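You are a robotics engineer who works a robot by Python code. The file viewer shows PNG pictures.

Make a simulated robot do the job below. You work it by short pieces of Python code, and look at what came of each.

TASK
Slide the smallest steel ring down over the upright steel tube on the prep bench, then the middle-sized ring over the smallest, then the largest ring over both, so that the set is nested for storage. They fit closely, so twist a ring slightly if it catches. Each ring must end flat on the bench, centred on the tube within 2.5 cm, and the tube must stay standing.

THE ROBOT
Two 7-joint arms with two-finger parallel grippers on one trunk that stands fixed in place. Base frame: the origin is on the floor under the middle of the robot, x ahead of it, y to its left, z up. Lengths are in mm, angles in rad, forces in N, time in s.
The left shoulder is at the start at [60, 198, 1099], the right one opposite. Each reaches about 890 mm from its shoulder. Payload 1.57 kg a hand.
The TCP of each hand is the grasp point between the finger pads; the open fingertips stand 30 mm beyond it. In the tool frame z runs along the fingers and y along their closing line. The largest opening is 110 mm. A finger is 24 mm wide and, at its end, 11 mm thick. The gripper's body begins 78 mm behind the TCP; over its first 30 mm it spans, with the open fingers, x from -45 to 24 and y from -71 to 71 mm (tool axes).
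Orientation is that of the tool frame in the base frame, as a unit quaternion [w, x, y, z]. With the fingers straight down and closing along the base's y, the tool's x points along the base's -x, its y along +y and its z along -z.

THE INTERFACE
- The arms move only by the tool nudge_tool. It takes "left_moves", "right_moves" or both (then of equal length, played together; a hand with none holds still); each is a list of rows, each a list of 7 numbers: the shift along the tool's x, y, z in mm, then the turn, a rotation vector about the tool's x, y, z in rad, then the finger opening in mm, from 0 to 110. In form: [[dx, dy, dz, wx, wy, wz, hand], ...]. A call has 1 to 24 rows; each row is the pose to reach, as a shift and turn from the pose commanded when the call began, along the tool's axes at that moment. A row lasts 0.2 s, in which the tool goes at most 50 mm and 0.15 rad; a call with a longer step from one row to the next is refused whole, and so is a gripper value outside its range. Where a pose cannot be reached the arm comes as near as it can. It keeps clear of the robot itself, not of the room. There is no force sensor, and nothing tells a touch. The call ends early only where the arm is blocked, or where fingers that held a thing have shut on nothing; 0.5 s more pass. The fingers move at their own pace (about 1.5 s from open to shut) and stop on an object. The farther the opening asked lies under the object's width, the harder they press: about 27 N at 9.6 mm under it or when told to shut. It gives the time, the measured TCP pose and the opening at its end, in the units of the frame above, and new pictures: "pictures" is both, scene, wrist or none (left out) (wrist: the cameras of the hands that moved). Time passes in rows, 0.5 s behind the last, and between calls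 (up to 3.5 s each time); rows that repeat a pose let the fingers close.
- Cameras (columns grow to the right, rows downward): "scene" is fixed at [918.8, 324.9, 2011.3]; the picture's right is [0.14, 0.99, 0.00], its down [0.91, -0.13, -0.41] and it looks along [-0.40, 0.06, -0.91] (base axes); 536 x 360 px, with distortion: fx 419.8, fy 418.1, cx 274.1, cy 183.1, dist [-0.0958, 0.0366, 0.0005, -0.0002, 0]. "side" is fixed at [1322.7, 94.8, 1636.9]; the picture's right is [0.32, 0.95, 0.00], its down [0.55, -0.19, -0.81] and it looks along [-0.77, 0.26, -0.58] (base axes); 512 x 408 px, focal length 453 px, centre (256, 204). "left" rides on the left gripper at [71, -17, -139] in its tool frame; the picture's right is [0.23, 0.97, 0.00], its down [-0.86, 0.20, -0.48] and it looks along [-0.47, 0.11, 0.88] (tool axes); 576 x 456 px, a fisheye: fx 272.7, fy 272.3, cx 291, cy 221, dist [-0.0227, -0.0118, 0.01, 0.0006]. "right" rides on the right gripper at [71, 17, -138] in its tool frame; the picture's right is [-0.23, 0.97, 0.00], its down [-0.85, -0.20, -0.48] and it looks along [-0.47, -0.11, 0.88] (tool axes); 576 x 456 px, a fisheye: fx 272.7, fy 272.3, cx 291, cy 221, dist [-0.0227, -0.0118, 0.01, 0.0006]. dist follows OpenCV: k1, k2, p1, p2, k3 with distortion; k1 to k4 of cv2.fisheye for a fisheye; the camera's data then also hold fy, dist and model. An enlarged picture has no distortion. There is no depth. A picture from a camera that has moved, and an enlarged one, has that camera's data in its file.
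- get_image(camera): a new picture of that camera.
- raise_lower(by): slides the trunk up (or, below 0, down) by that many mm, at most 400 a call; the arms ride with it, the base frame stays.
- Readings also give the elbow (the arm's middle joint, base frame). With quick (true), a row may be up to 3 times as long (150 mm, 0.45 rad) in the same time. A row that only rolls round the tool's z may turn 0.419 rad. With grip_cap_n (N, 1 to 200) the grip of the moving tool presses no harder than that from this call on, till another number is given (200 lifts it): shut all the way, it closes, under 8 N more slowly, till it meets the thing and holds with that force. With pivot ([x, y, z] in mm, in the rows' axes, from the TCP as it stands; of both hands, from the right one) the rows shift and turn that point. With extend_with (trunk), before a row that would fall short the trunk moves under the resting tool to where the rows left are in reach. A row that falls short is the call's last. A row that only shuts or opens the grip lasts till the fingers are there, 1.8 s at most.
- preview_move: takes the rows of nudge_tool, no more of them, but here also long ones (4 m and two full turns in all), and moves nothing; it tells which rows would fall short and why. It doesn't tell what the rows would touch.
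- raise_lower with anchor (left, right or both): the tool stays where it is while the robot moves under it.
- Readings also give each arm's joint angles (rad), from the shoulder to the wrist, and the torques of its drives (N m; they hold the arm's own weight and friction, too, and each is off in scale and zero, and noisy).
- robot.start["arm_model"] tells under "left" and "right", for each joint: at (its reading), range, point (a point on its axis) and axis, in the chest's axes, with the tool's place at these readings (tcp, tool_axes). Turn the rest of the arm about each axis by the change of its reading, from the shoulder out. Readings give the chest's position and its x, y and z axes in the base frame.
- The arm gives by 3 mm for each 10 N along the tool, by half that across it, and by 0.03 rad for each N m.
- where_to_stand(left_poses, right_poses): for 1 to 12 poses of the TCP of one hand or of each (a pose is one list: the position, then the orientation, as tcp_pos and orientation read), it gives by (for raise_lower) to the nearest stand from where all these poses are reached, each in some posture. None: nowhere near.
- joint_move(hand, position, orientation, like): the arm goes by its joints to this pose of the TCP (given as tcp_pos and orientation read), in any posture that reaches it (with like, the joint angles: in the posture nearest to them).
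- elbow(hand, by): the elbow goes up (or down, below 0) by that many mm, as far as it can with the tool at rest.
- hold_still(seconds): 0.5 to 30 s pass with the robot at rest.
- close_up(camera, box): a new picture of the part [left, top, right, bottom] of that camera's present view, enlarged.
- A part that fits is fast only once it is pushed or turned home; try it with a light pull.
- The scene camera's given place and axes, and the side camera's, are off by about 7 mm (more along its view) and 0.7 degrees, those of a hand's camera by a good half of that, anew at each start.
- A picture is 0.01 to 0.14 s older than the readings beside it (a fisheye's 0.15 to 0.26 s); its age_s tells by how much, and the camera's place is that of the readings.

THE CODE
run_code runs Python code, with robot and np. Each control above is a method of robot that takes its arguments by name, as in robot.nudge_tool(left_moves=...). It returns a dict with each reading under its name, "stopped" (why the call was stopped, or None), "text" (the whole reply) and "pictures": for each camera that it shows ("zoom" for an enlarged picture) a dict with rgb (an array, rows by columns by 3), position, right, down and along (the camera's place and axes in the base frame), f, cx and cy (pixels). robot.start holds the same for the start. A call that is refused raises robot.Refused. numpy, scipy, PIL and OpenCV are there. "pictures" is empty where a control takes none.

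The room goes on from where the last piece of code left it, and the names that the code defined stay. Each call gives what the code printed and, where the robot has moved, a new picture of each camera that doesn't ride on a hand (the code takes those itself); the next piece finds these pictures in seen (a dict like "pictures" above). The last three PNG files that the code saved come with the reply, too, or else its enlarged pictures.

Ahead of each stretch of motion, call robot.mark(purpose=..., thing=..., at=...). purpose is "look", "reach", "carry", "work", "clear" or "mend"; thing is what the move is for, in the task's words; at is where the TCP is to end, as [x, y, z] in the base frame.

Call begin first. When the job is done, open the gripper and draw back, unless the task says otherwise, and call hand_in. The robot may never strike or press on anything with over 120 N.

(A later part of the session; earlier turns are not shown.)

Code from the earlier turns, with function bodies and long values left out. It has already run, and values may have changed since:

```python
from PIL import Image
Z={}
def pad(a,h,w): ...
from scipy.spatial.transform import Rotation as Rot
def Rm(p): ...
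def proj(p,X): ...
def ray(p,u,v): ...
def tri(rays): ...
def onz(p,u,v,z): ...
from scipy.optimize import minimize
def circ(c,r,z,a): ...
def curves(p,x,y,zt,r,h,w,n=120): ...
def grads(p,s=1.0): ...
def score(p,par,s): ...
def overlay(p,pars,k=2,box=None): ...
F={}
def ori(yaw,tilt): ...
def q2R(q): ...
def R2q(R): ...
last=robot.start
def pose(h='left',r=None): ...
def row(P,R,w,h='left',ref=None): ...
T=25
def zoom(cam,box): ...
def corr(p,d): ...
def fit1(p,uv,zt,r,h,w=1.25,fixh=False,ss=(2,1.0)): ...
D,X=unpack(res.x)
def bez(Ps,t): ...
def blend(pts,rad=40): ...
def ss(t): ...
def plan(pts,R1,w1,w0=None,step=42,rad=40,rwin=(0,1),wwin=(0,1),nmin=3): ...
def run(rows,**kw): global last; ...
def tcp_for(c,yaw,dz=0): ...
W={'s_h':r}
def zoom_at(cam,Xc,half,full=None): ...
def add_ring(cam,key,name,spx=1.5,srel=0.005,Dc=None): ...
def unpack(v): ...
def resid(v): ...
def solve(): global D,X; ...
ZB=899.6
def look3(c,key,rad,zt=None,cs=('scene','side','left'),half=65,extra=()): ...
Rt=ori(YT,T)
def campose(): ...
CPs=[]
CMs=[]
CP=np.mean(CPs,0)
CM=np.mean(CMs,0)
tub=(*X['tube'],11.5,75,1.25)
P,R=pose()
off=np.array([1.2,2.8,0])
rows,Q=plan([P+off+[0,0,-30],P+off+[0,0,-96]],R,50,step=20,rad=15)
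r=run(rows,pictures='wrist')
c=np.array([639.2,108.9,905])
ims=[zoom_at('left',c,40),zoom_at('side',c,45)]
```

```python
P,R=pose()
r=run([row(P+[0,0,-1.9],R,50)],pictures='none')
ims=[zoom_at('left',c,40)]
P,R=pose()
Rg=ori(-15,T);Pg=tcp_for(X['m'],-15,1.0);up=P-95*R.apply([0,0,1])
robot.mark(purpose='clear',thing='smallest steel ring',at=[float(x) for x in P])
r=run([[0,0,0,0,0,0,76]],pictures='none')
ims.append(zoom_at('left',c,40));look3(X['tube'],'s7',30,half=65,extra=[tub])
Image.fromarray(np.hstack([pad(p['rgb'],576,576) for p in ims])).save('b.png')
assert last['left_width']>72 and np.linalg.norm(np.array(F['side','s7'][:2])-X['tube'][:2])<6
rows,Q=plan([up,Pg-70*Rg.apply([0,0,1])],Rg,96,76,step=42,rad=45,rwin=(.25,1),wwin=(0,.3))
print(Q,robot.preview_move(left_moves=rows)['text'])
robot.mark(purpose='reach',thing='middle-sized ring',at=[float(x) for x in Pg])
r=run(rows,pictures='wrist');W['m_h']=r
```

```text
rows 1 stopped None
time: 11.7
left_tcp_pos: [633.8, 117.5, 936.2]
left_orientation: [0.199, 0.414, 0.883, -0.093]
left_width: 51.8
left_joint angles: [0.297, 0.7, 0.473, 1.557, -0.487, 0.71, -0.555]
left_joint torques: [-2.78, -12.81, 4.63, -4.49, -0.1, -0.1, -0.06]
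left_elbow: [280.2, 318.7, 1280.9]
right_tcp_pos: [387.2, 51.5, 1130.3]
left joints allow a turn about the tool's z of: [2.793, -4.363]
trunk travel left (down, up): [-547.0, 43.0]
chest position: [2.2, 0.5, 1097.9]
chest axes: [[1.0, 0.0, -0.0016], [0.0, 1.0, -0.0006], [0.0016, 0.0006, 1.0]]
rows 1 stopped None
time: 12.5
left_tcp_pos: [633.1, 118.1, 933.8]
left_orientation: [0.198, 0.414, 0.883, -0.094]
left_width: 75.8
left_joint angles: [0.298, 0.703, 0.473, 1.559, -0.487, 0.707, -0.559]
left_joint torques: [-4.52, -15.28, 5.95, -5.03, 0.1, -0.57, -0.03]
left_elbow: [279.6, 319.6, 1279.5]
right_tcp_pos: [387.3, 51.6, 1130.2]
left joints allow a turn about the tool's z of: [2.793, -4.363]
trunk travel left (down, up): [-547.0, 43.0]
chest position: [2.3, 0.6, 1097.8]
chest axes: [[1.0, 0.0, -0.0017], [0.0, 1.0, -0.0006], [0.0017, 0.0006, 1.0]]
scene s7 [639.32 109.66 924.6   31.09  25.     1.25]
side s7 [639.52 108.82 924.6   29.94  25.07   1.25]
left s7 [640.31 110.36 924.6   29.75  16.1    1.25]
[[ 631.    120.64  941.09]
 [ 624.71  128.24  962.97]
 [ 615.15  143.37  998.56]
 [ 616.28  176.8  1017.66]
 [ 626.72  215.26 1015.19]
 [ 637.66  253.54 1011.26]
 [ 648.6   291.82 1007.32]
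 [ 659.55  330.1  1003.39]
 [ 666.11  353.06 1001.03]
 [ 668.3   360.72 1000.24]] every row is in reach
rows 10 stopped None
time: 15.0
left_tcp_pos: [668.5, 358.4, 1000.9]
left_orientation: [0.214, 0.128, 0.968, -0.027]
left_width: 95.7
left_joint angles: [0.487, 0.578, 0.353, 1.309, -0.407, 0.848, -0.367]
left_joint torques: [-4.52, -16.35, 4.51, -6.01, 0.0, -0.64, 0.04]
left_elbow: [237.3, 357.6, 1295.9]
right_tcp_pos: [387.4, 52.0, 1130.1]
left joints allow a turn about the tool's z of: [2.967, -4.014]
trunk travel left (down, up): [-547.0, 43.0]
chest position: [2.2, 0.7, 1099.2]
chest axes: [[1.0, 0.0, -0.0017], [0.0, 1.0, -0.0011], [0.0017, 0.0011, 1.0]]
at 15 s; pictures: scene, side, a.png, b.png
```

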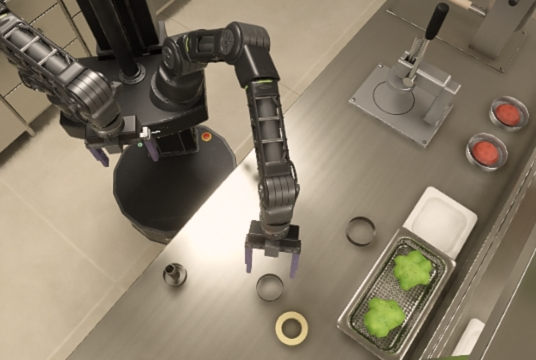

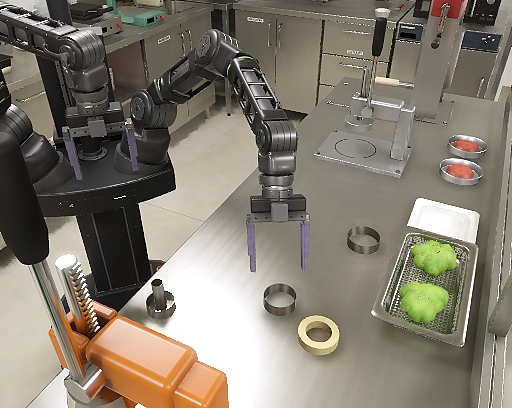

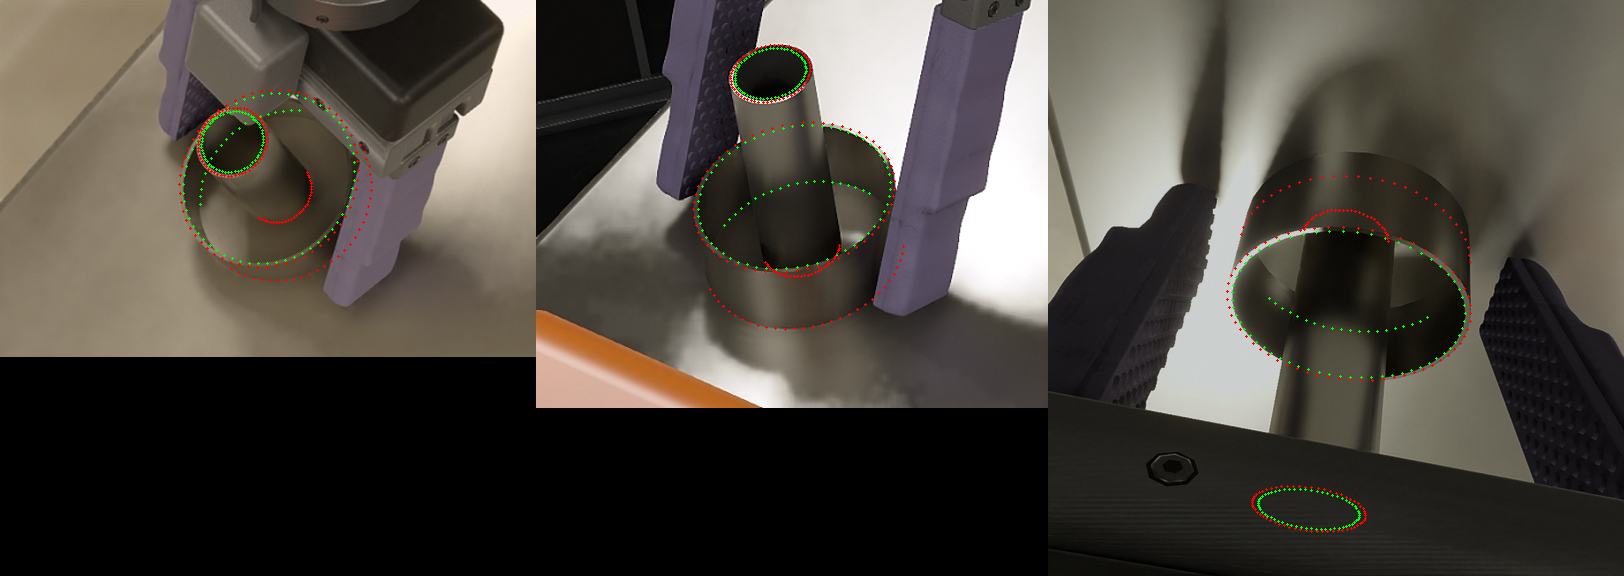

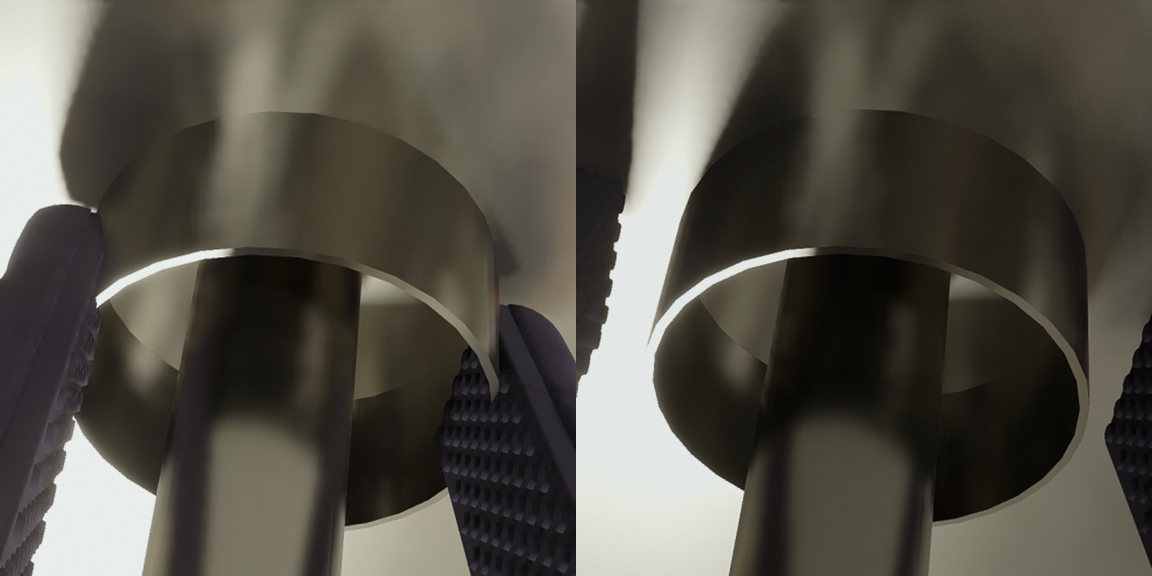

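```python
look3(np.array([639.5,108.8]),'s8',30,cs=('scene','side'),half=65,extra=[tub]);Image.open('a.png').crop((0,0,1048,410)).save('b.png')
look3(X['m'],'m1',35,half=65)
```

```text
scene s8 [640.14 108.61 924.6   29.96  25.     1.25]
side s8 [639.54 108.76 924.6   29.92  25.     1.25]
scene m1 [705.61 350.87 924.6   34.94  25.     1.25]
side m1 [705.57 350.73 924.6   34.93  25.04   1.25]
left m1 [704.95 350.58 924.6   34.53  24.2    1.25]
at 15 s; pictures: b.png, a.png
```

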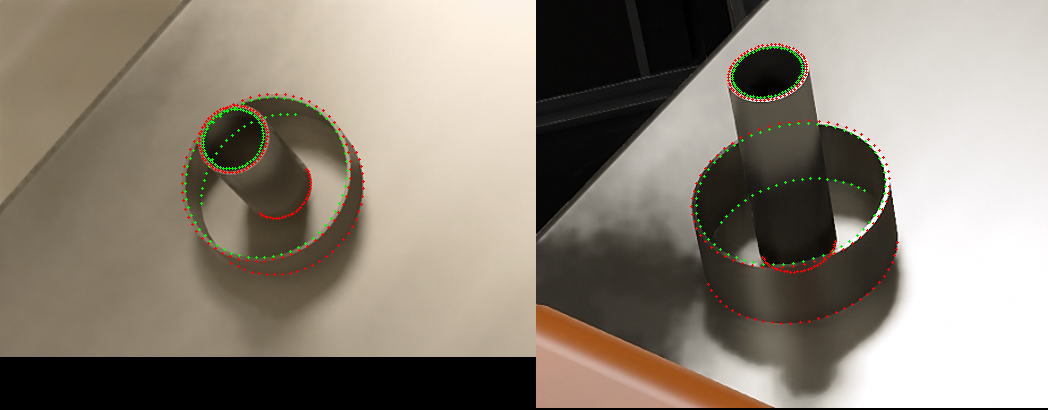

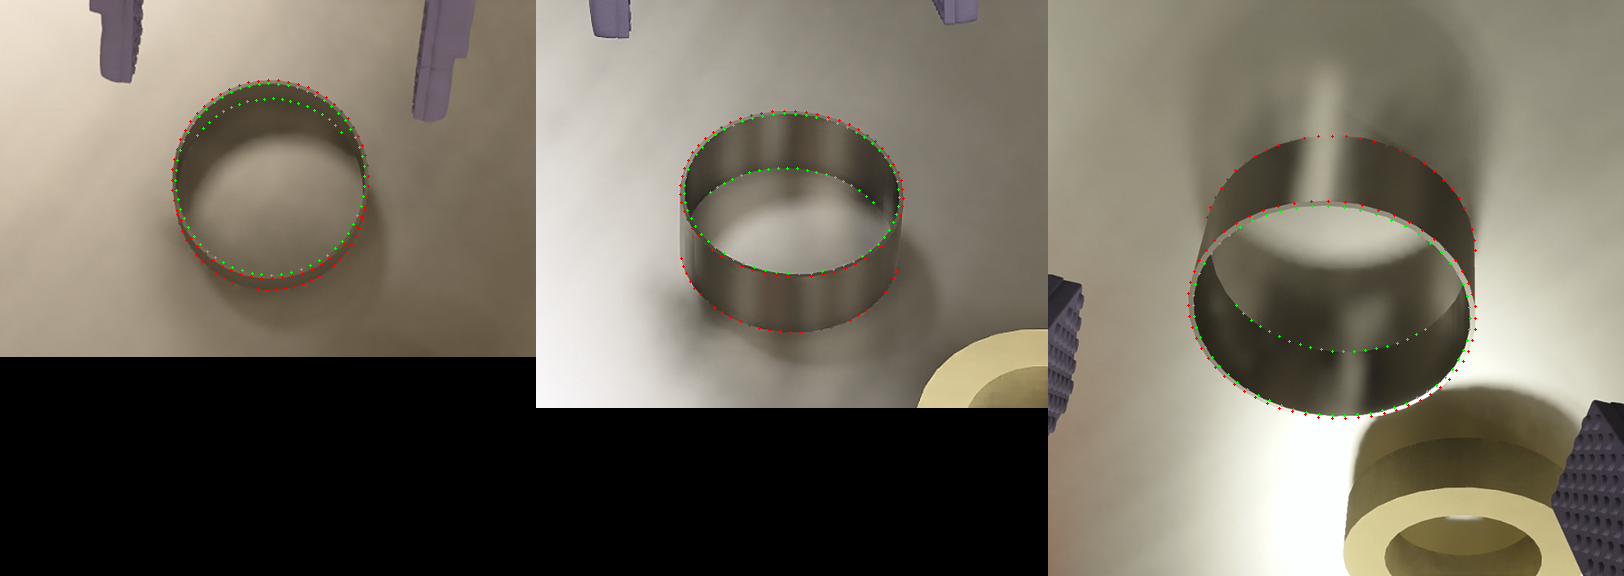

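```python
P,R=pose();cmd=Q[-1].copy()
Pg=tcp_for(X['m'],-15,2.0)
rows,Q=plan([P+(Pg-(cmd+P)/2)],Rg,96,step=24)
r=run(rows,pictures='none');W['m_g']=r
p=zoom_at('side',X['m'],65);pc=corr(p,D['side']);f=fit1(pc,proj(pc,X['m'])[0],ZB+25,35,25);print(np.array(f))
assert np.linalg.norm(np.array(f[:2])-X['m'][:2])<2 and abs(f[3]-35)<.5
r=run([[0,0,0,0,0,0,60]],pictures='wrist');W['m_c']=r
look3(X['m'],'m2',35,half=65)
```

```text
rows 4 stopped None
time: 16.2
left_tcp_pos: [696.4, 353.1, 939.0]
left_orientation: [0.214, 0.128, 0.968, -0.026]
left_width: 95.7
left_joint angles: [0.457, 0.742, 0.314, 1.216, -0.442, 0.775, -0.363]
left_joint torques: [-4.8, -17.01, 4.5, -5.87, 0.01, -0.63, 0.04]
left_elbow: [272.8, 356.5, 1259.3]
right_tcp_pos: [387.4, 52.1, 1130.1]
left joints allow a turn about the tool's z of: [2.967, -4.014]
trunk travel left (down, up): [-547.0, 43.0]
chest position: [2.4, 0.7, 1099.2]
chest axes: [[1.0, 0.0, -0.0019], [0.0, 1.0, -0.0011], [0.0019, 0.0011, 1.0]]
[705.61 350.72 924.6   34.94  25.02   1.25]
rows 1 stopped None
time: 17.7
left_tcp_pos: [696.1, 353.4, 939.1]
left_orientation: [0.212, 0.125, 0.969, -0.027]
left_width: 65.0
left_joint angles: [0.456, 0.742, 0.312, 1.215, -0.44, 0.778, -0.354]
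left_joint torques: [-4.53, -16.99, 4.57, -5.5, 0.02, -0.48, 0.03]
left_elbow: [272.8, 356.5, 1259.3]
right_tcp_pos: [387.4, 52.0, 1130.1]
left joints allow a turn about the tool's z of: [2.967, -4.014]
trunk travel left (down, up): [-547.0, 43.0]
chest position: [2.3, 0.6, 1099.2]
chest axes: [[1.0, 0.0, -0.0018], [0.0, 1.0, -0.001], [0.0018, 0.001, 1.0]]
scene m2 [705.92 351.63 924.6   34.88  25.     1.25]
side m2 [705.84 351.53 924.6   34.9   25.06   1.25]
left m2 [704.97 351.35 924.6   34.46  24.13   1.25]
at 18 s; pictures: scene, side, a.png
```

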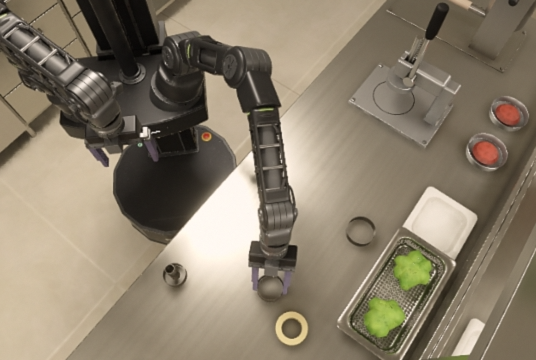

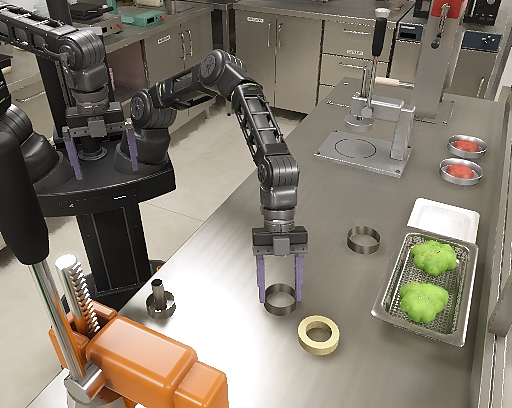

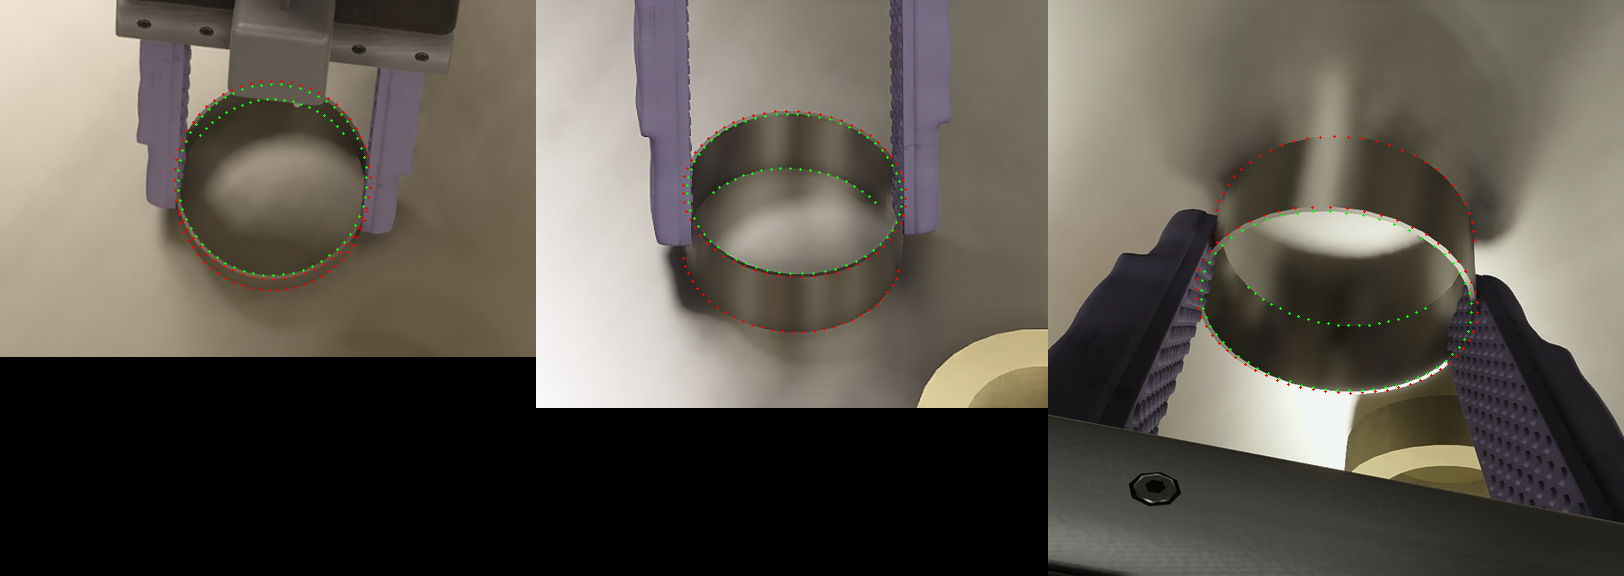

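```python
P,R=pose();Pt=np.array([633.9,117.7,938.5]);Ph=Pt+[0,0,96]
mid=P+(Ph-P)*0.45;mid[2]=Ph[2]+3
rows,Q=plan([P+[0,0,55],mid,Ph],Rt,60,step=38,rad=[35,60],rwin=(.1,.9))
print(Q,robot.preview_move(left_moves=rows)['text'])
robot.mark(purpose='carry',thing='middle-sized ring',at=[float(x) for x in Pt])
r=run(rows,pictures='wrist');W['m_t']=r
SC=np.array([639.8,108.7]);sring=(*SC,ZB+25,29.95,25,1.25)
look3(SC,'m3',35,zt=pose()[0][2]-14,half=110,extra=[tub,sring])
```

```text
[[ 696.1   353.4   945.64]
 [ 696.03  353.13  965.25]
 [ 692.76  340.73  994.6 ]
 [ 684.77  310.46 1011.67]
 [ 676.14  277.78 1023.93]
 [ 667.21  243.94 1032.12]
 [ 658.09  209.37 1035.93]
 [ 648.92  174.6  1035.82]
 [ 640.57  142.99 1035.09]
 [ 635.57  124.02 1034.65]
 [ 633.9   117.7  1034.5 ]] every row is in reach
rows 11 stopped None
time: 20.3
left_tcp_pos: [634.4, 117.6, 1035.6]
left_orientation: [0.197, 0.415, 0.883, -0.094]
left_width: 65.0
left_joint angles: [0.272, 0.588, 0.545, 1.447, -0.422, 0.934, -0.562]
left_joint torques: [-3.8, -14.24, 6.03, -6.13, 0.24, -0.56, -0.06]
left_elbow: [253.9, 313.2, 1312.7]
right_tcp_pos: [387.4, 51.5, 1130.1]
left joints allow a turn about the tool's z of: [2.793, -4.363]
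trunk travel left (down, up): [-547.0, 43.0]
chest position: [2.2, 0.2, 1099.4]
chest axes: [[1.0, 0.0, -0.0018], [0.0, 1.0, -0.0006], [0.0018, 0.0006, 1.0]]
scene m3 [ 639.82  110.71 1021.6    34.86   25.      1.25]
side m3 [ 640.02  110.08 1021.6    34.33   25.22    1.25]
left m3 [ 639.6   113.16 1021.6    34.34   23.27    1.25]
at 20 s; pictures: scene, side, a.png
```

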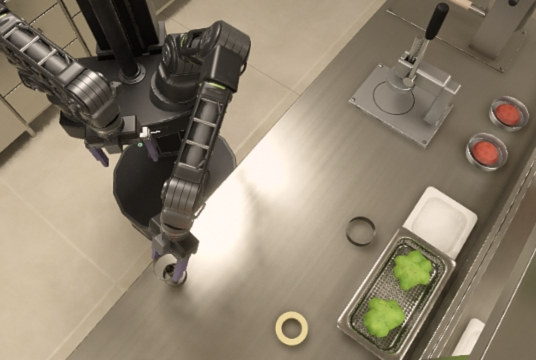

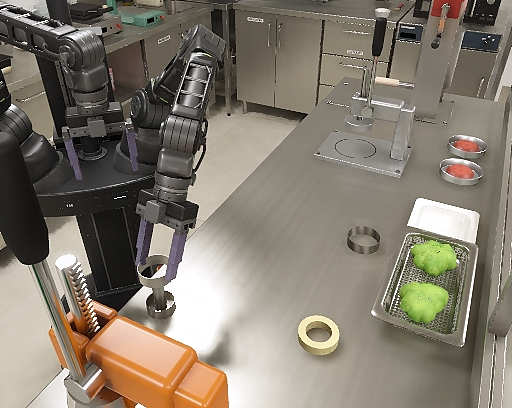

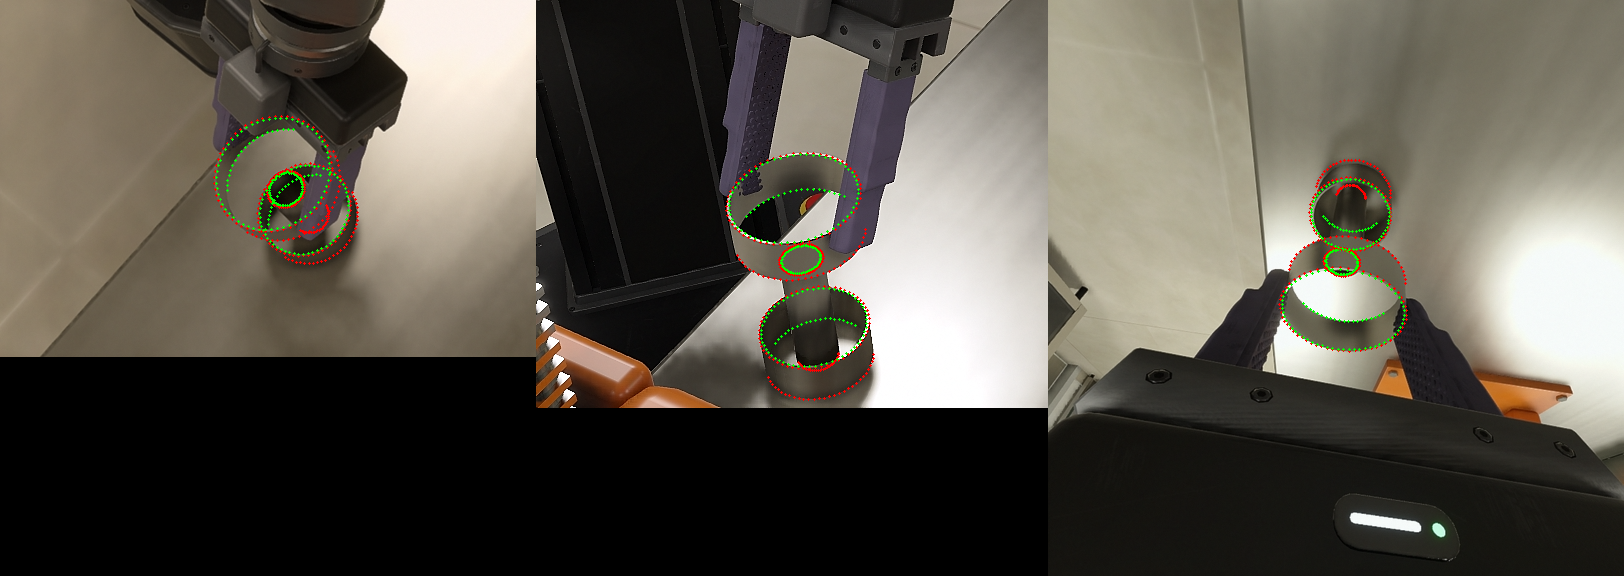

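```python
def tilted(p,c,tx,ty):
    # camera as seen from a ring tilted about its top centre c
    Ri=Rot.from_rotvec([tx,ty,0],degrees=True).inv();q=dict(p)
    q['position']=c+Ri.apply(p['position']-c)
    for k in ('right','down','along'): q[k]=Ri.apply(p[k])
    return q
def fit5(ps,c,r,t0=(0,0),ss=(3,1.5,1.0)):
    v=np.r_[c,t0]
    for s in ss:
        for p in ps: grads(p,s)
        res=minimize(lambda v:-sum(score(tilted(p,v[:3],*v[3:]),(*v[:3],r,25,1.25),s) for p in ps),v,method='Nelder-Mead',options=dict(initial_simplex=np.vstack([v,v+np.diag([.6,.6,.6,1.5,1.5])]),xatol=.02,fatol=.002));v=res.x
    return v,-res.fun
def measure(c,r,key,half=65,extra=(),cs=('scene','side','left')):
    ps={cam:corr(zoom_at(cam,np.array(c)-[0,0,18],half),D[cam]) for cam in cs};Z[key]=ps;out={}
    for nm,use in (('fixed',['scene','side']),('side',['side']),('left',['left'])):
        if any(u not in cs for u in use): continue
        best=max((fit5([ps[u] for u in use],np.array(c,float),r,t) for t in ((0,0),(3,2.5),(-3,-2.5))),key=lambda a:a[1]);v=out[nm]=best[0]
        print(nm,'top',v,'bottom',v[:3]+Rot.from_rotvec([*v[3:],0],degrees=True).apply([0,0,-25]))
    ims=[]
    for cam,p in ps.items():
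        v=out['left' if cam=='left' else 'fixed'];q=dict(p);q['rgb']=overlay(p,extra,1)
        ims.append(pad(overlay(tilted(q,v[:3],*v[3:]),[(*v[:3],r,25,1.25)],1),576,p['rgb'].shape[1]))
    Image.fromarray(np.hstack(ims)).save('a.png');return out
o=measure([640,110,1021.6],34.93,'m4')
print('at grasp',fit5([corr(Z['left','m2'],D['left'])],np.array([705,351.4,924.6]),34.93))
print(Z['m4']['left']['position'],corr(W['m_t']['pictures']['left'],D['left'])['position'])
```

```text
fixed top [ 639.89  110.72 1021.21   -0.49   -0.29] bottom [640.02 110.51 996.21]
side top [ 640.74  110.72 1021.99   -0.46   -0.35] bottom [640.89 110.52 996.99]
left top [ 641.94  111.37 1019.58   -0.93   -0.69] bottom [642.24 110.97 994.59]
at grasp (array([707.79, 350.93, 921.89,  -0.91,  -0.07]), np.float64(269.0049940136778))
[ 543.59  200.06 1128.84] [ 543.59  200.06 1128.84]
at 20 s; pictures: a.png
```

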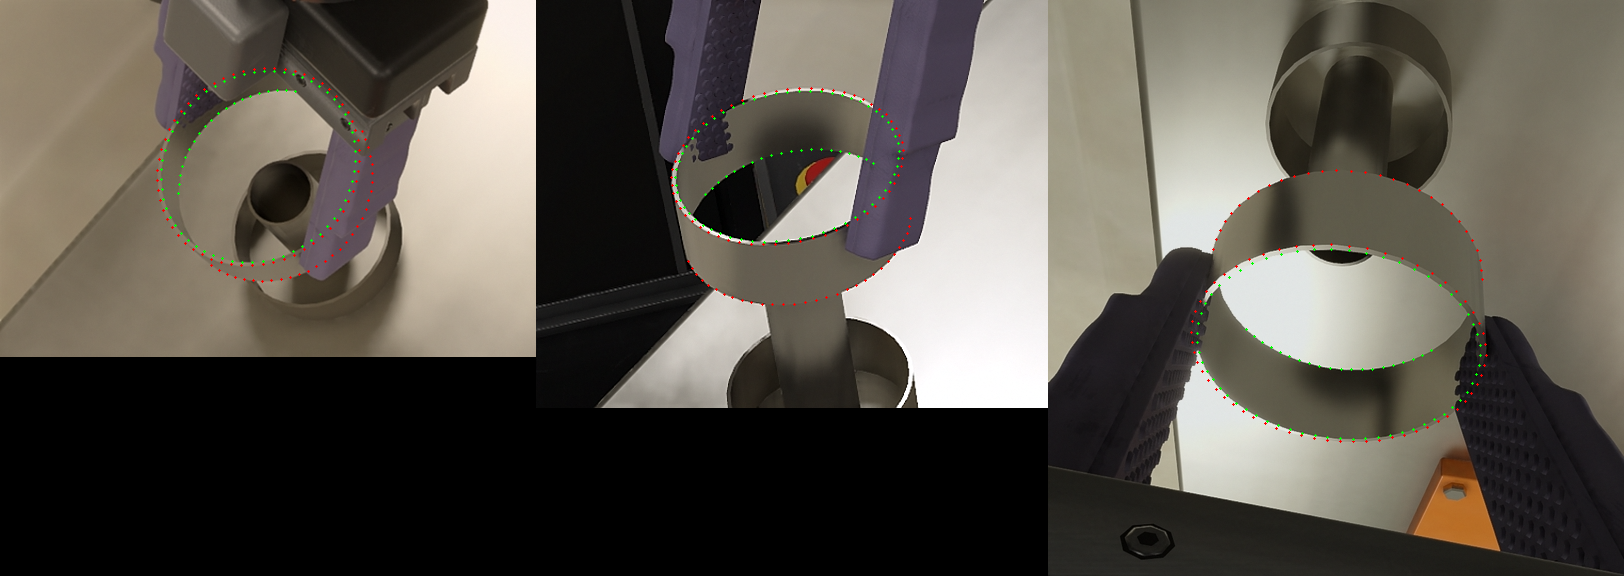

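```python
ref_s=fit5([corr(Z[c,'s8'],D[c]) for c in ('scene','side')],np.array([639.8,108.7,924.6]),29.93)[0];print('small ring',ref_s)
P,R=pose();off=np.array([0.2,-2.0,0])
rows,Q=plan([P+off+[0,0,-25],P+off+[0,0,-64]],R,60,step=18,rad=12)
r=run(rows,pictures='wrist');W['m_d1']=r
o=measure([640,108.7,957],34.93,'m5',extra=[sring])
```

```text
small ring [640.35 108.76 925.49  -0.22  -0.05]
rows 5 stopped None
time: 21.7
left_tcp_pos: [635.8, 117.1, 971.7]
left_orientation: [0.197, 0.415, 0.883, -0.094]
left_width: 64.9
left_joint angles: [0.286, 0.658, 0.499, 1.524, -0.459, 0.789, -0.56]
left_joint torques: [-4.42, -15.02, 5.63, -5.44, 0.11, -0.65, 0.01]
left_elbow: [271.9, 315.8, 1293.1]
right_tcp_pos: [387.4, 51.6, 1130.1]
left joints allow a turn about the tool's z of: [2.793, -4.363]
trunk travel left (down, up): [-547.0, 43.0]
chest position: [2.3, 0.2, 1099.4]
chest axes: [[1.0, 0.0, -0.0018], [0.0, 1.0, -0.0006], [0.0018, 0.0006, 1.0]]
fixed top [641.12 108.45 957.51  -0.6   -0.29] bottom [641.25 108.19 932.51]
side top [639.1  108.45 955.43  -0.4   -0.21] bottom [639.19 108.28 930.44]
left top [642.7  108.25 954.58  -0.91  -0.71] bottom [643.02 107.85 929.59]
at 22 s; pictures: scene, side, a.png
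```

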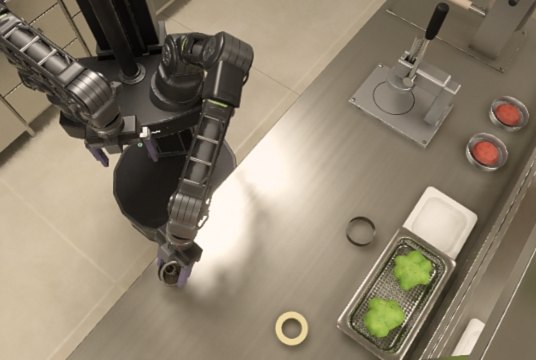

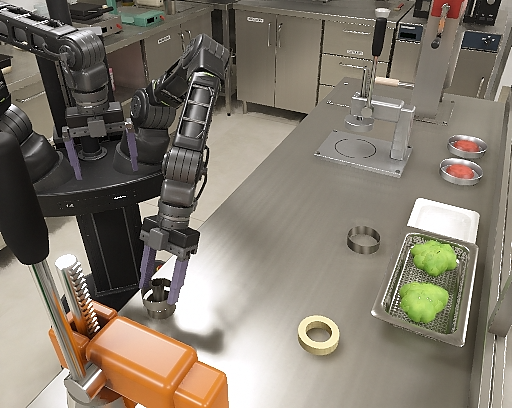

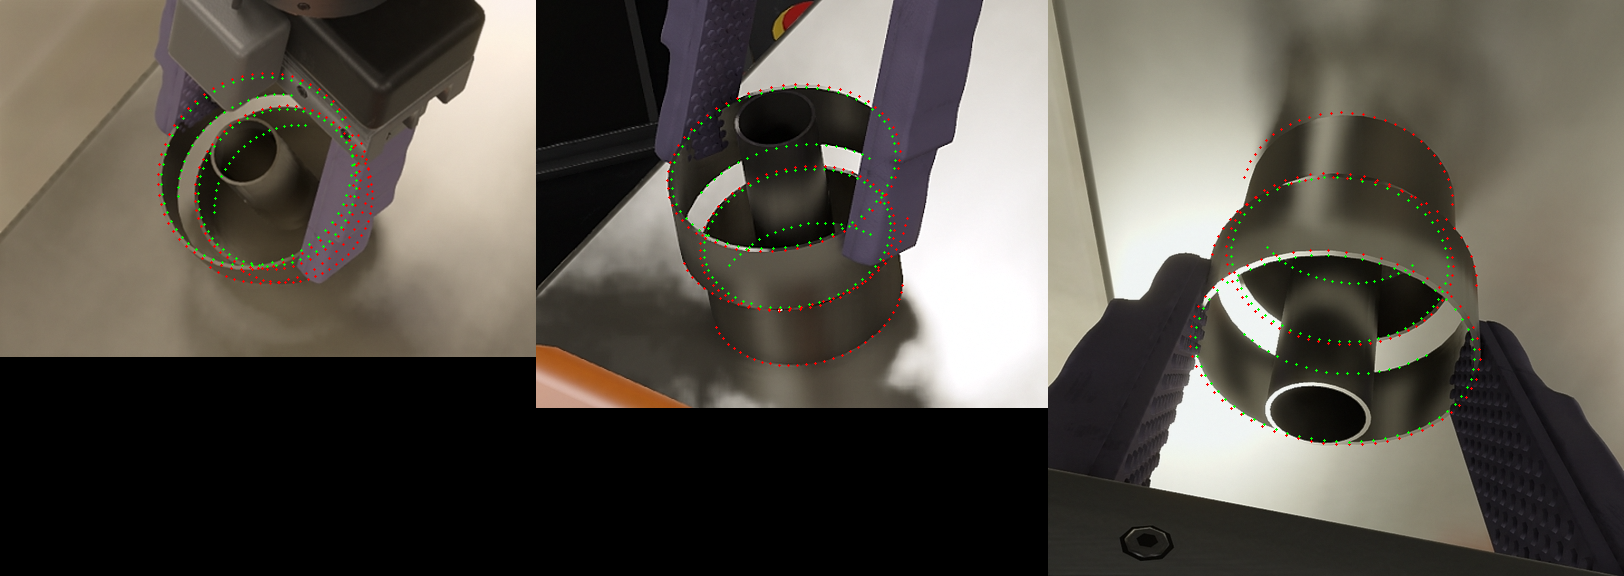

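```python
P,R=pose();off=np.array([-0.8,0.4,0])
rows,Q=plan([P+off+[0,0,-6],P+off+[0,0,-32.6]],R,60,step=8,rad=3)
r=run(rows,pictures='wrist');W['m_d2']=r
o=measure([640.3,108.7,925.4],34.93,'m6',extra=[sring,tub])
ims=[zoom_at('left',c,45),zoom_at('side',c,45)]
Image.fromarray(np.hstack([pad(p['rgb'],576,576) for p in ims])).save('b.png')
```

```text
rows 6 stopped None
time: 23.4
left_tcp_pos: [633.0, 117.5, 938.0]
left_orientation: [0.198, 0.416, 0.883, -0.094]
left_width: 60.7
left_joint angles: [0.305, 0.702, 0.492, 1.555, -0.501, 0.721, -0.546]
left_joint torques: [-4.18, -14.63, 6.39, -5.28, 0.06, -0.39, -0.01]
left_elbow: [273.5, 319.4, 1281.6]
right_tcp_pos: [387.3, 51.6, 1130.0]
left joints allow a turn about the tool's z of: [2.793, -4.363]
trunk travel left (down, up): [-547.0, 43.0]
chest position: [1.6, 0.7, 1098.7]
chest axes: [[1.0, 0.0, -0.0018], [0.0, 1.0, -0.0006], [0.0018, 0.0006, 1.0]]
fixed top [637.35 112.1  927.34   1.01  -4.76] bottom [639.42 112.55 902.43]
side top [637.59 111.63 927.48   4.01  -5.77] bottom [640.1  113.38 902.67]
left top [653.58  99.42 909.51  -3.22  -3.65] bottom [655.17  98.01 884.6 ]
at 23 s; pictures: scene, side, a.png, b.png
```

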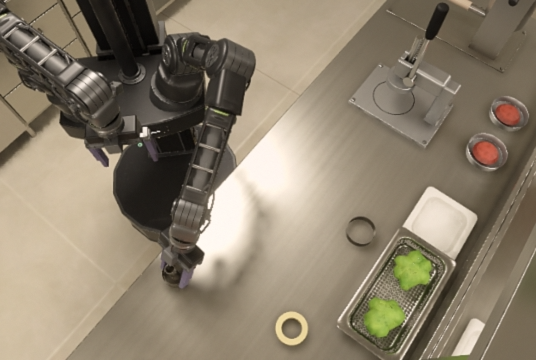

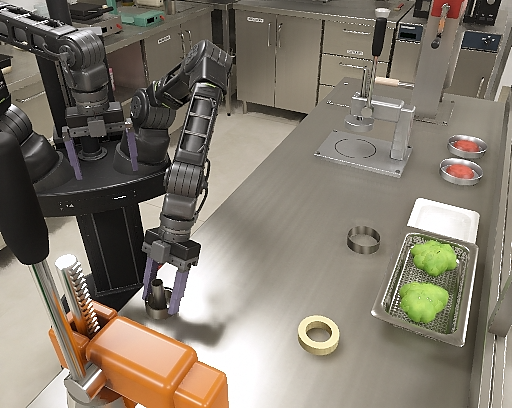

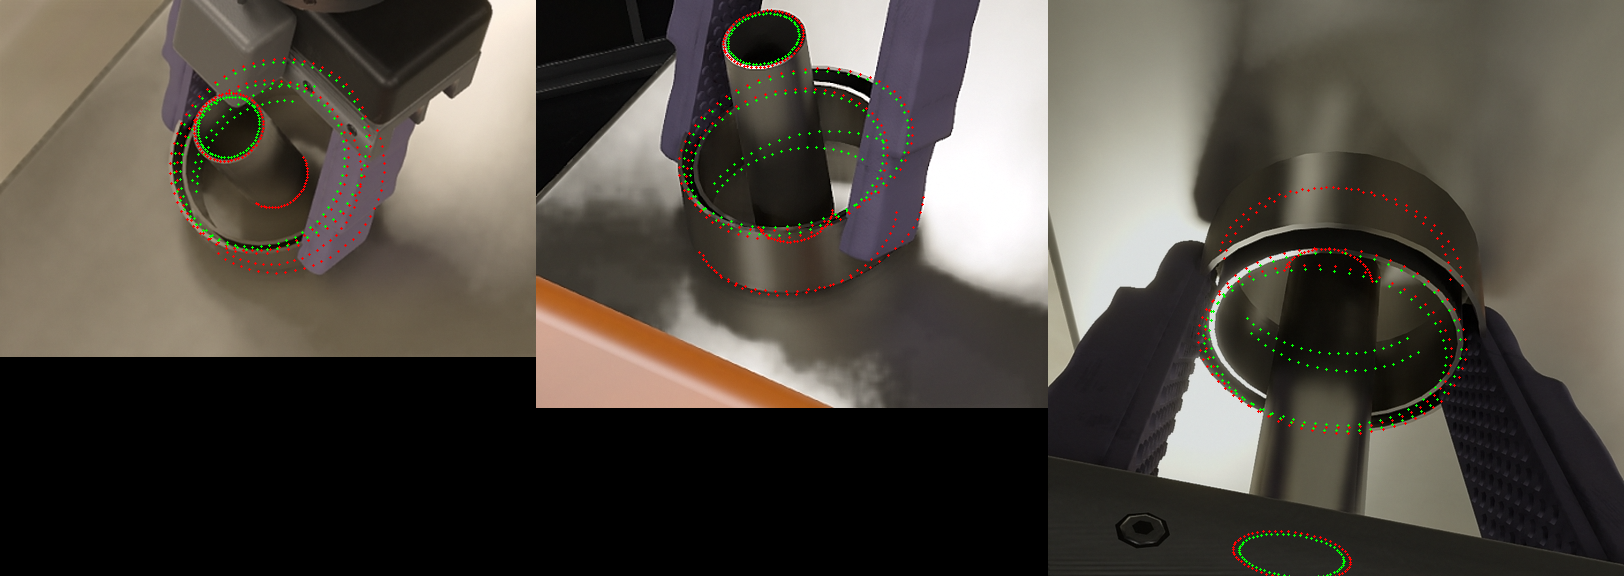

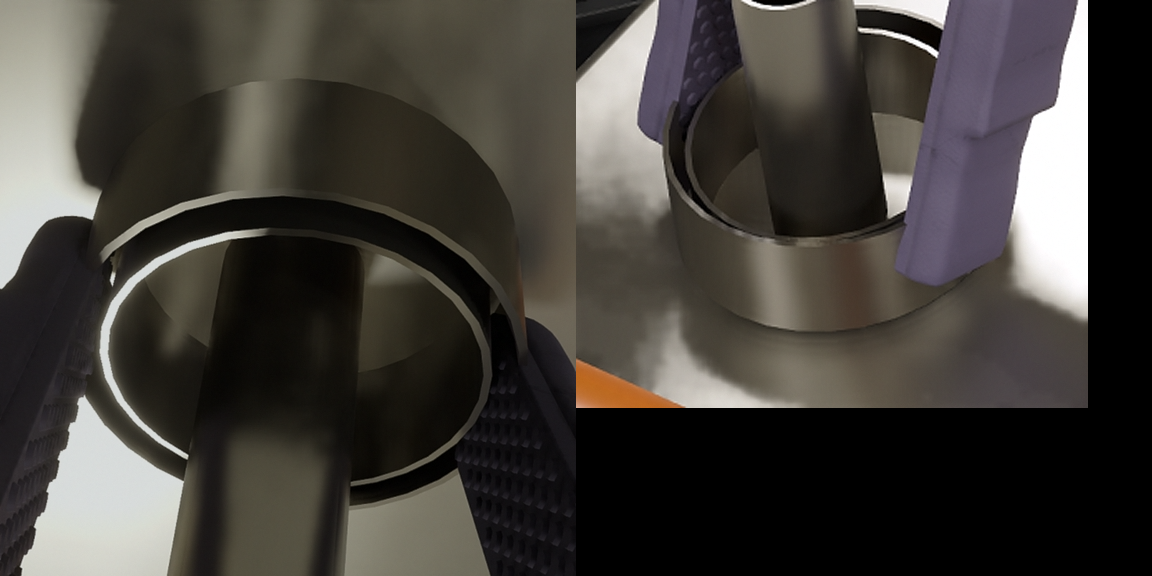

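```python
P,R=pose()
robot.mark(purpose='clear',thing='middle-sized ring',at=[float(x) for x in P])
r=run([[0,0,0,0,0,0,86]],pictures='wrist');W['m_o']=r
ims=[zoom_at('left',c,45),zoom_at('side',c,50),zoom_at('scene',c,50)]
Image.fromarray(np.hstack([pad(p['rgb'],576,p['rgb'].shape[1]) for p in ims])).save('b.png')
o=measure([640.3,109.7,925.4],34.93,'m7',extra=[tub])
```

```text
rows 1 stopped None
time: 24.1
left_tcp_pos: [633.0, 118.0, 938.1]
left_orientation: [0.195, 0.416, 0.884, -0.09]
left_width: 85.5
left_joint angles: [0.298, 0.7, 0.487, 1.555, -0.508, 0.724, -0.541]
left_joint torques: [-4.53, -14.67, 5.95, -5.23, 0.13, -0.5, -0.03]
left_elbow: [278.5, 318.0, 1284.4]
right_tcp_pos: [387.4, 51.6, 1130.1]
left joints allow a turn about the tool's z of: [2.793, -4.363]
trunk travel left (down, up): [-547.0, 43.0]
chest position: [1.7, 0.7, 1098.7]
chest axes: [[1.0, 0.0, -0.0018], [0.0, 1.0, -0.0006], [0.0018, 0.0006, 1.0]]
fixed top [636.32 112.1  926.64   0.63  -4.12] bottom [638.11 112.37 901.71]
side top [640.29 107.17 929.94  -4.82  -7.21] bottom [643.42 105.08 905.22]
left top [640.28 111.75 923.35   3.09   6.61] bottom [637.41 113.09 898.55]
at 24 s; pictures: scene, side, b.png, a.png
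```

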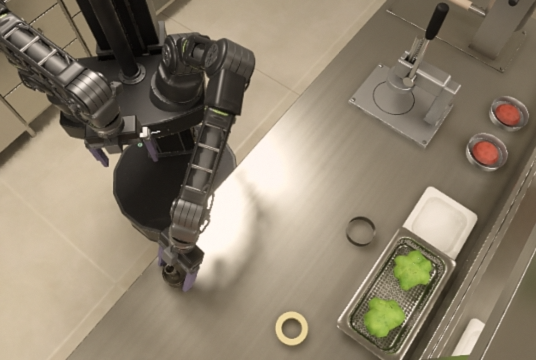

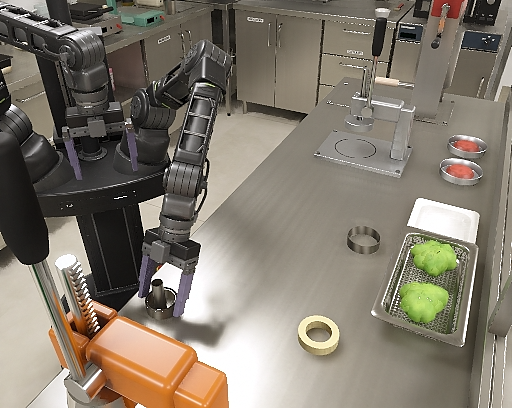

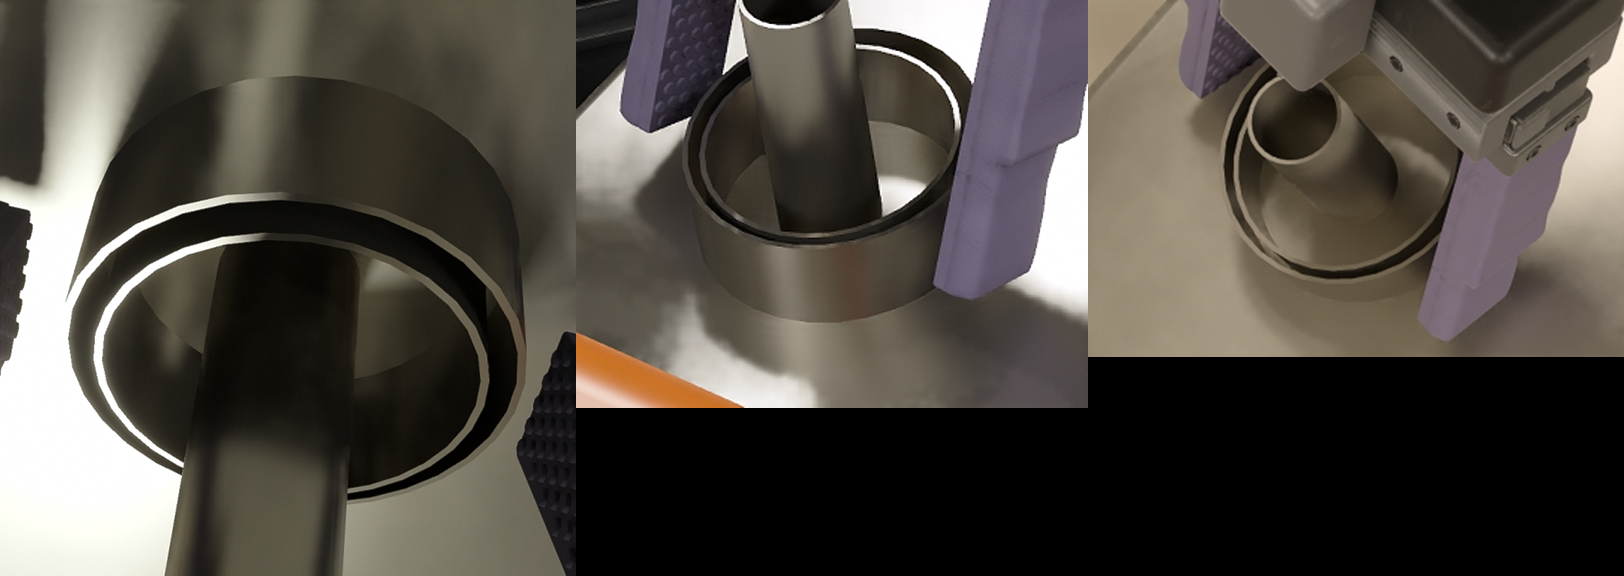

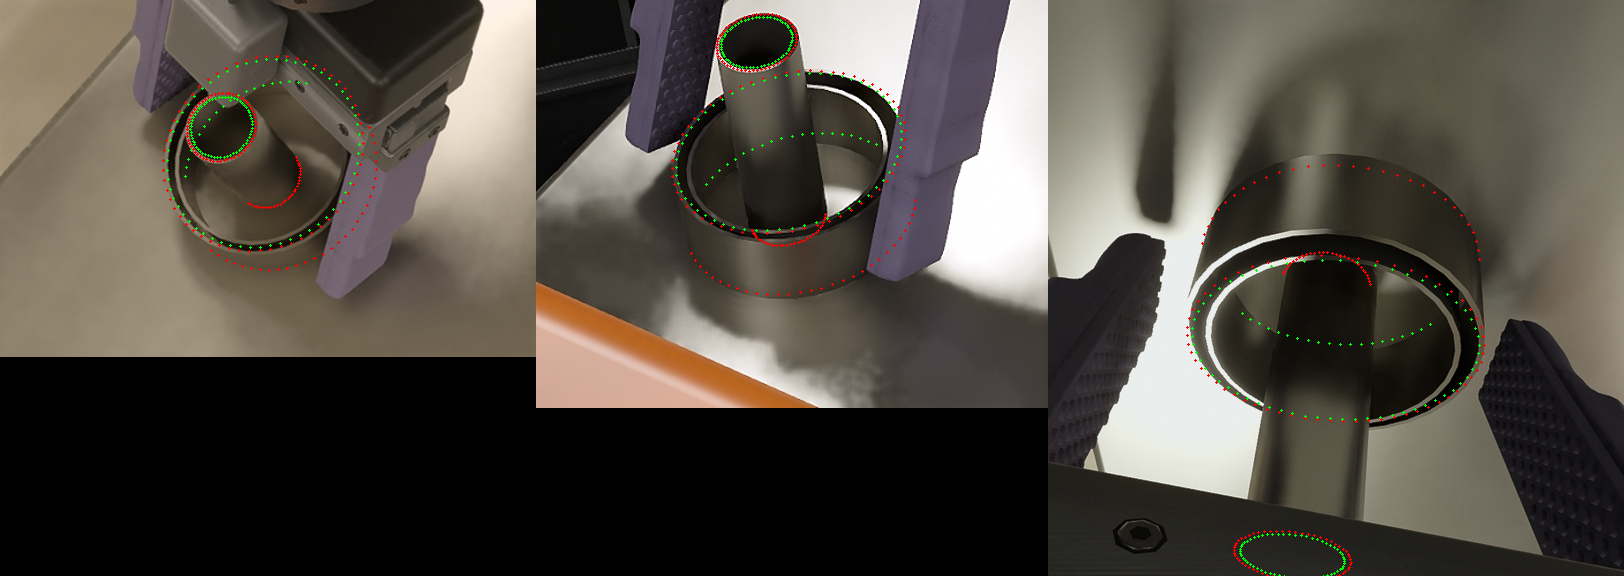

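```python
def gridfit(ps,c,r,zt=925.2,span=4):
    for p in ps: grads(p,1.0)
    g=[(sum(score(p,(c[0]+dx,c[1]+dy,zt,r,25,1.25),1.0) for p in ps),dx,dy) for dx in np.arange(-span,span+.1,.4) for dy in np.arange(-span,span+.1,.4)]
    g.sort(reverse=True)
    return max((fit5(ps,np.array([c[0]+dx,c[1]+dy,zt]),r,ss=(1.0,)) for _,dx,dy in g[:4]),key=lambda a:a[1])[0]
ps=[Z['m7'][k] for k in ('scene','side')]
vm=gridfit(ps,SC,34.93);vs=gridfit(ps,SC,29.93);print(vm,vs)
Image.fromarray(np.hstack([pad(overlay(tilted(p,vm[:3],*vm[3:]),[(*vm[:3],34.93,25,1.25)],2,[100,20,420,340]),640,640) for p in ps])).save('a.png')
```

```text
[636.89 112.2  925.63  -0.01  -0.4 ] [638.26 111.08 925.75  -0.18   0.06]
at 24 s; pictures: a.png
```

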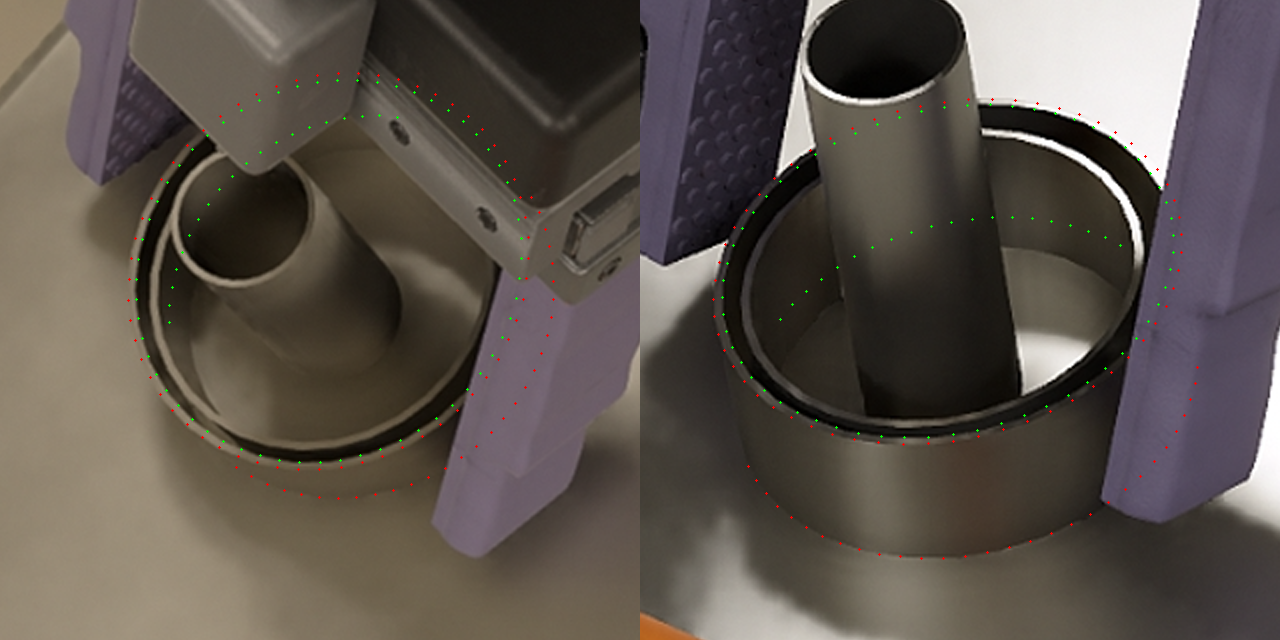

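```python
a,b=corr(seen['scene'],D['scene']),corr(seen['side'],D['side'])
for nm,u,v in (('handle top',(442,8),(381,12)),('press plate',(395,98),(359,124)),('tray corner',(401,228),(405,229)),('tray corner2',(338,324),(372,314)),('white',(428,187),(416,199)),('press base',(349,101),(314,155))):
    print(nm,tri([ray(a,*u),ray(b,*v)]))
print(onz(a,361,229,ZB+25),onz(b,364,236,ZB+25))
P,R=pose();YL=15
Rg=ori(YL,T);Pg=tcp_for(X['l'],YL,1.5);up=P-92*R.apply([0,0,1])
rows,Q=plan([up,Pg-70*Rg.apply([0,0,1])],Rg,104,86,step=46,rad=45,rwin=(.15,1),wwin=(0,.2))
print(Q,robot.preview_move(left_moves=rows)['text'])
```

```text
handle top (array([ 245.85,  794.19, 1360.45]), [np.float64(0.7664077685721045), np.float64(0.7664077685723045)])
press plate (array([ 262.7 ,  764.84, 1055.8 ]), [np.float64(0.38218350536707607), np.float64(0.3821835053668683)])
tray corner (array([599.69, 726.66, 927.11]), [np.float64(0.30882111068676393), np.float64(0.3088211106869448)])
tray corner2 (array([822.42, 502.77, 937.16]), [np.float64(1.368971740962226), np.float64(1.3689717409623627)])
white (array([486.67, 840.24, 918.66]), [np.float64(0.8243680485834173), np.float64(0.8243680485834769)])
press base (array([156.36, 680.79, 910.17]), [np.float64(0.390476881111649), np.float64(0.39047688111189377)])
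[585.94 617.26 924.6 ] [588.89 617.57 924.6 ]
[[ 631.47  119.82  943.25]
 [ 626.87  125.29  958.72]
 [ 619.21  134.51  984.45]
 [ 608.8   158.8  1013.09]
 [ 601.41  202.53 1019.12]
 [ 595.86  247.57 1017.08]
 [ 590.31  292.61 1015.04]
 [ 584.75  337.64 1013.  ]
 [ 579.2   382.68 1010.95]
 [ 573.65  427.71 1008.91]
 [ 568.1   472.75 1006.87]
 [ 562.55  517.79 1004.83]
 [ 557.69  557.19 1003.04]
 [ 554.22  585.34 1001.76]
 [ 552.14  602.23 1001.  ]
 [ 551.44  607.86 1000.74]] every row is in reach
at 24 s; pictures: scene, side
```

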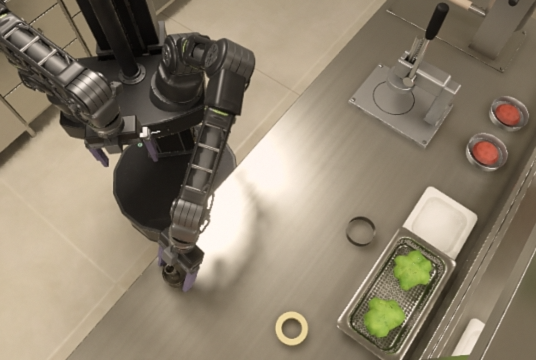

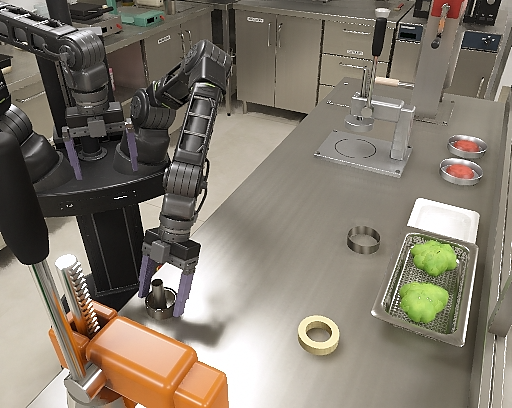

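```python
robot.mark(purpose='reach',thing='largest ring',at=[float(x) for x in Pg])
r=run(rows,pictures='wrist');W['l_h']=r;cmd=Q[-1].copy()
ps=[corr(zoom_at(cam,[638,110,925],60),D[cam]) for cam in ('scene','side')]
vm=gridfit(ps,vm,34.93,span=2);vs=gridfit(ps,vs,29.93,span=2);print(vm,vs)
Image.fromarray(np.hstack([pad(p['rgb'],408,p['rgb'].shape[1]) for p in ps])).save('b.png')
look3(X['l'],'l2',40,half=70)
```

```text
rows 16 stopped None
time: 27.9
left_tcp_pos: [549.6, 608.4, 997.6]
left_orientation: [0.215, -0.128, 0.968, 0.024]
left_width: 104.2
left_joint angles: [0.852, 0.454, 0.243, 1.288, -0.241, 0.805, -0.367]
left_joint torques: [-3.11, -16.8, 3.55, -6.24, 0.02, -0.63, -0.01]
left_elbow: [176.7, 402.0, 1306.5]
right_tcp_pos: [387.3, 51.9, 1130.1]
left joints allow a turn about the tool's z of: [2.967, -4.014]
trunk travel left (down, up): [-547.0, 43.0]
chest position: [1.1, 1.1, 1098.5]
chest axes: [[1.0, 0.0, -0.0014], [0.0, 1.0, -0.0014], [0.0014, 0.0014, 1.0]]
[636.84 112.26 925.46  -0.03  -0.23] [638.19 111.11 925.63  -0.36   0.19]
scene l2 [588.07 617.94 924.6   39.84  25.     1.25]
side l2 [588.66 618.13 924.6   39.9   25.01   1.25]
left l2 [590.2  618.53 924.6   39.72  24.18   1.25]
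at 28 s; pictures: scene, side, b.png, a.png
```

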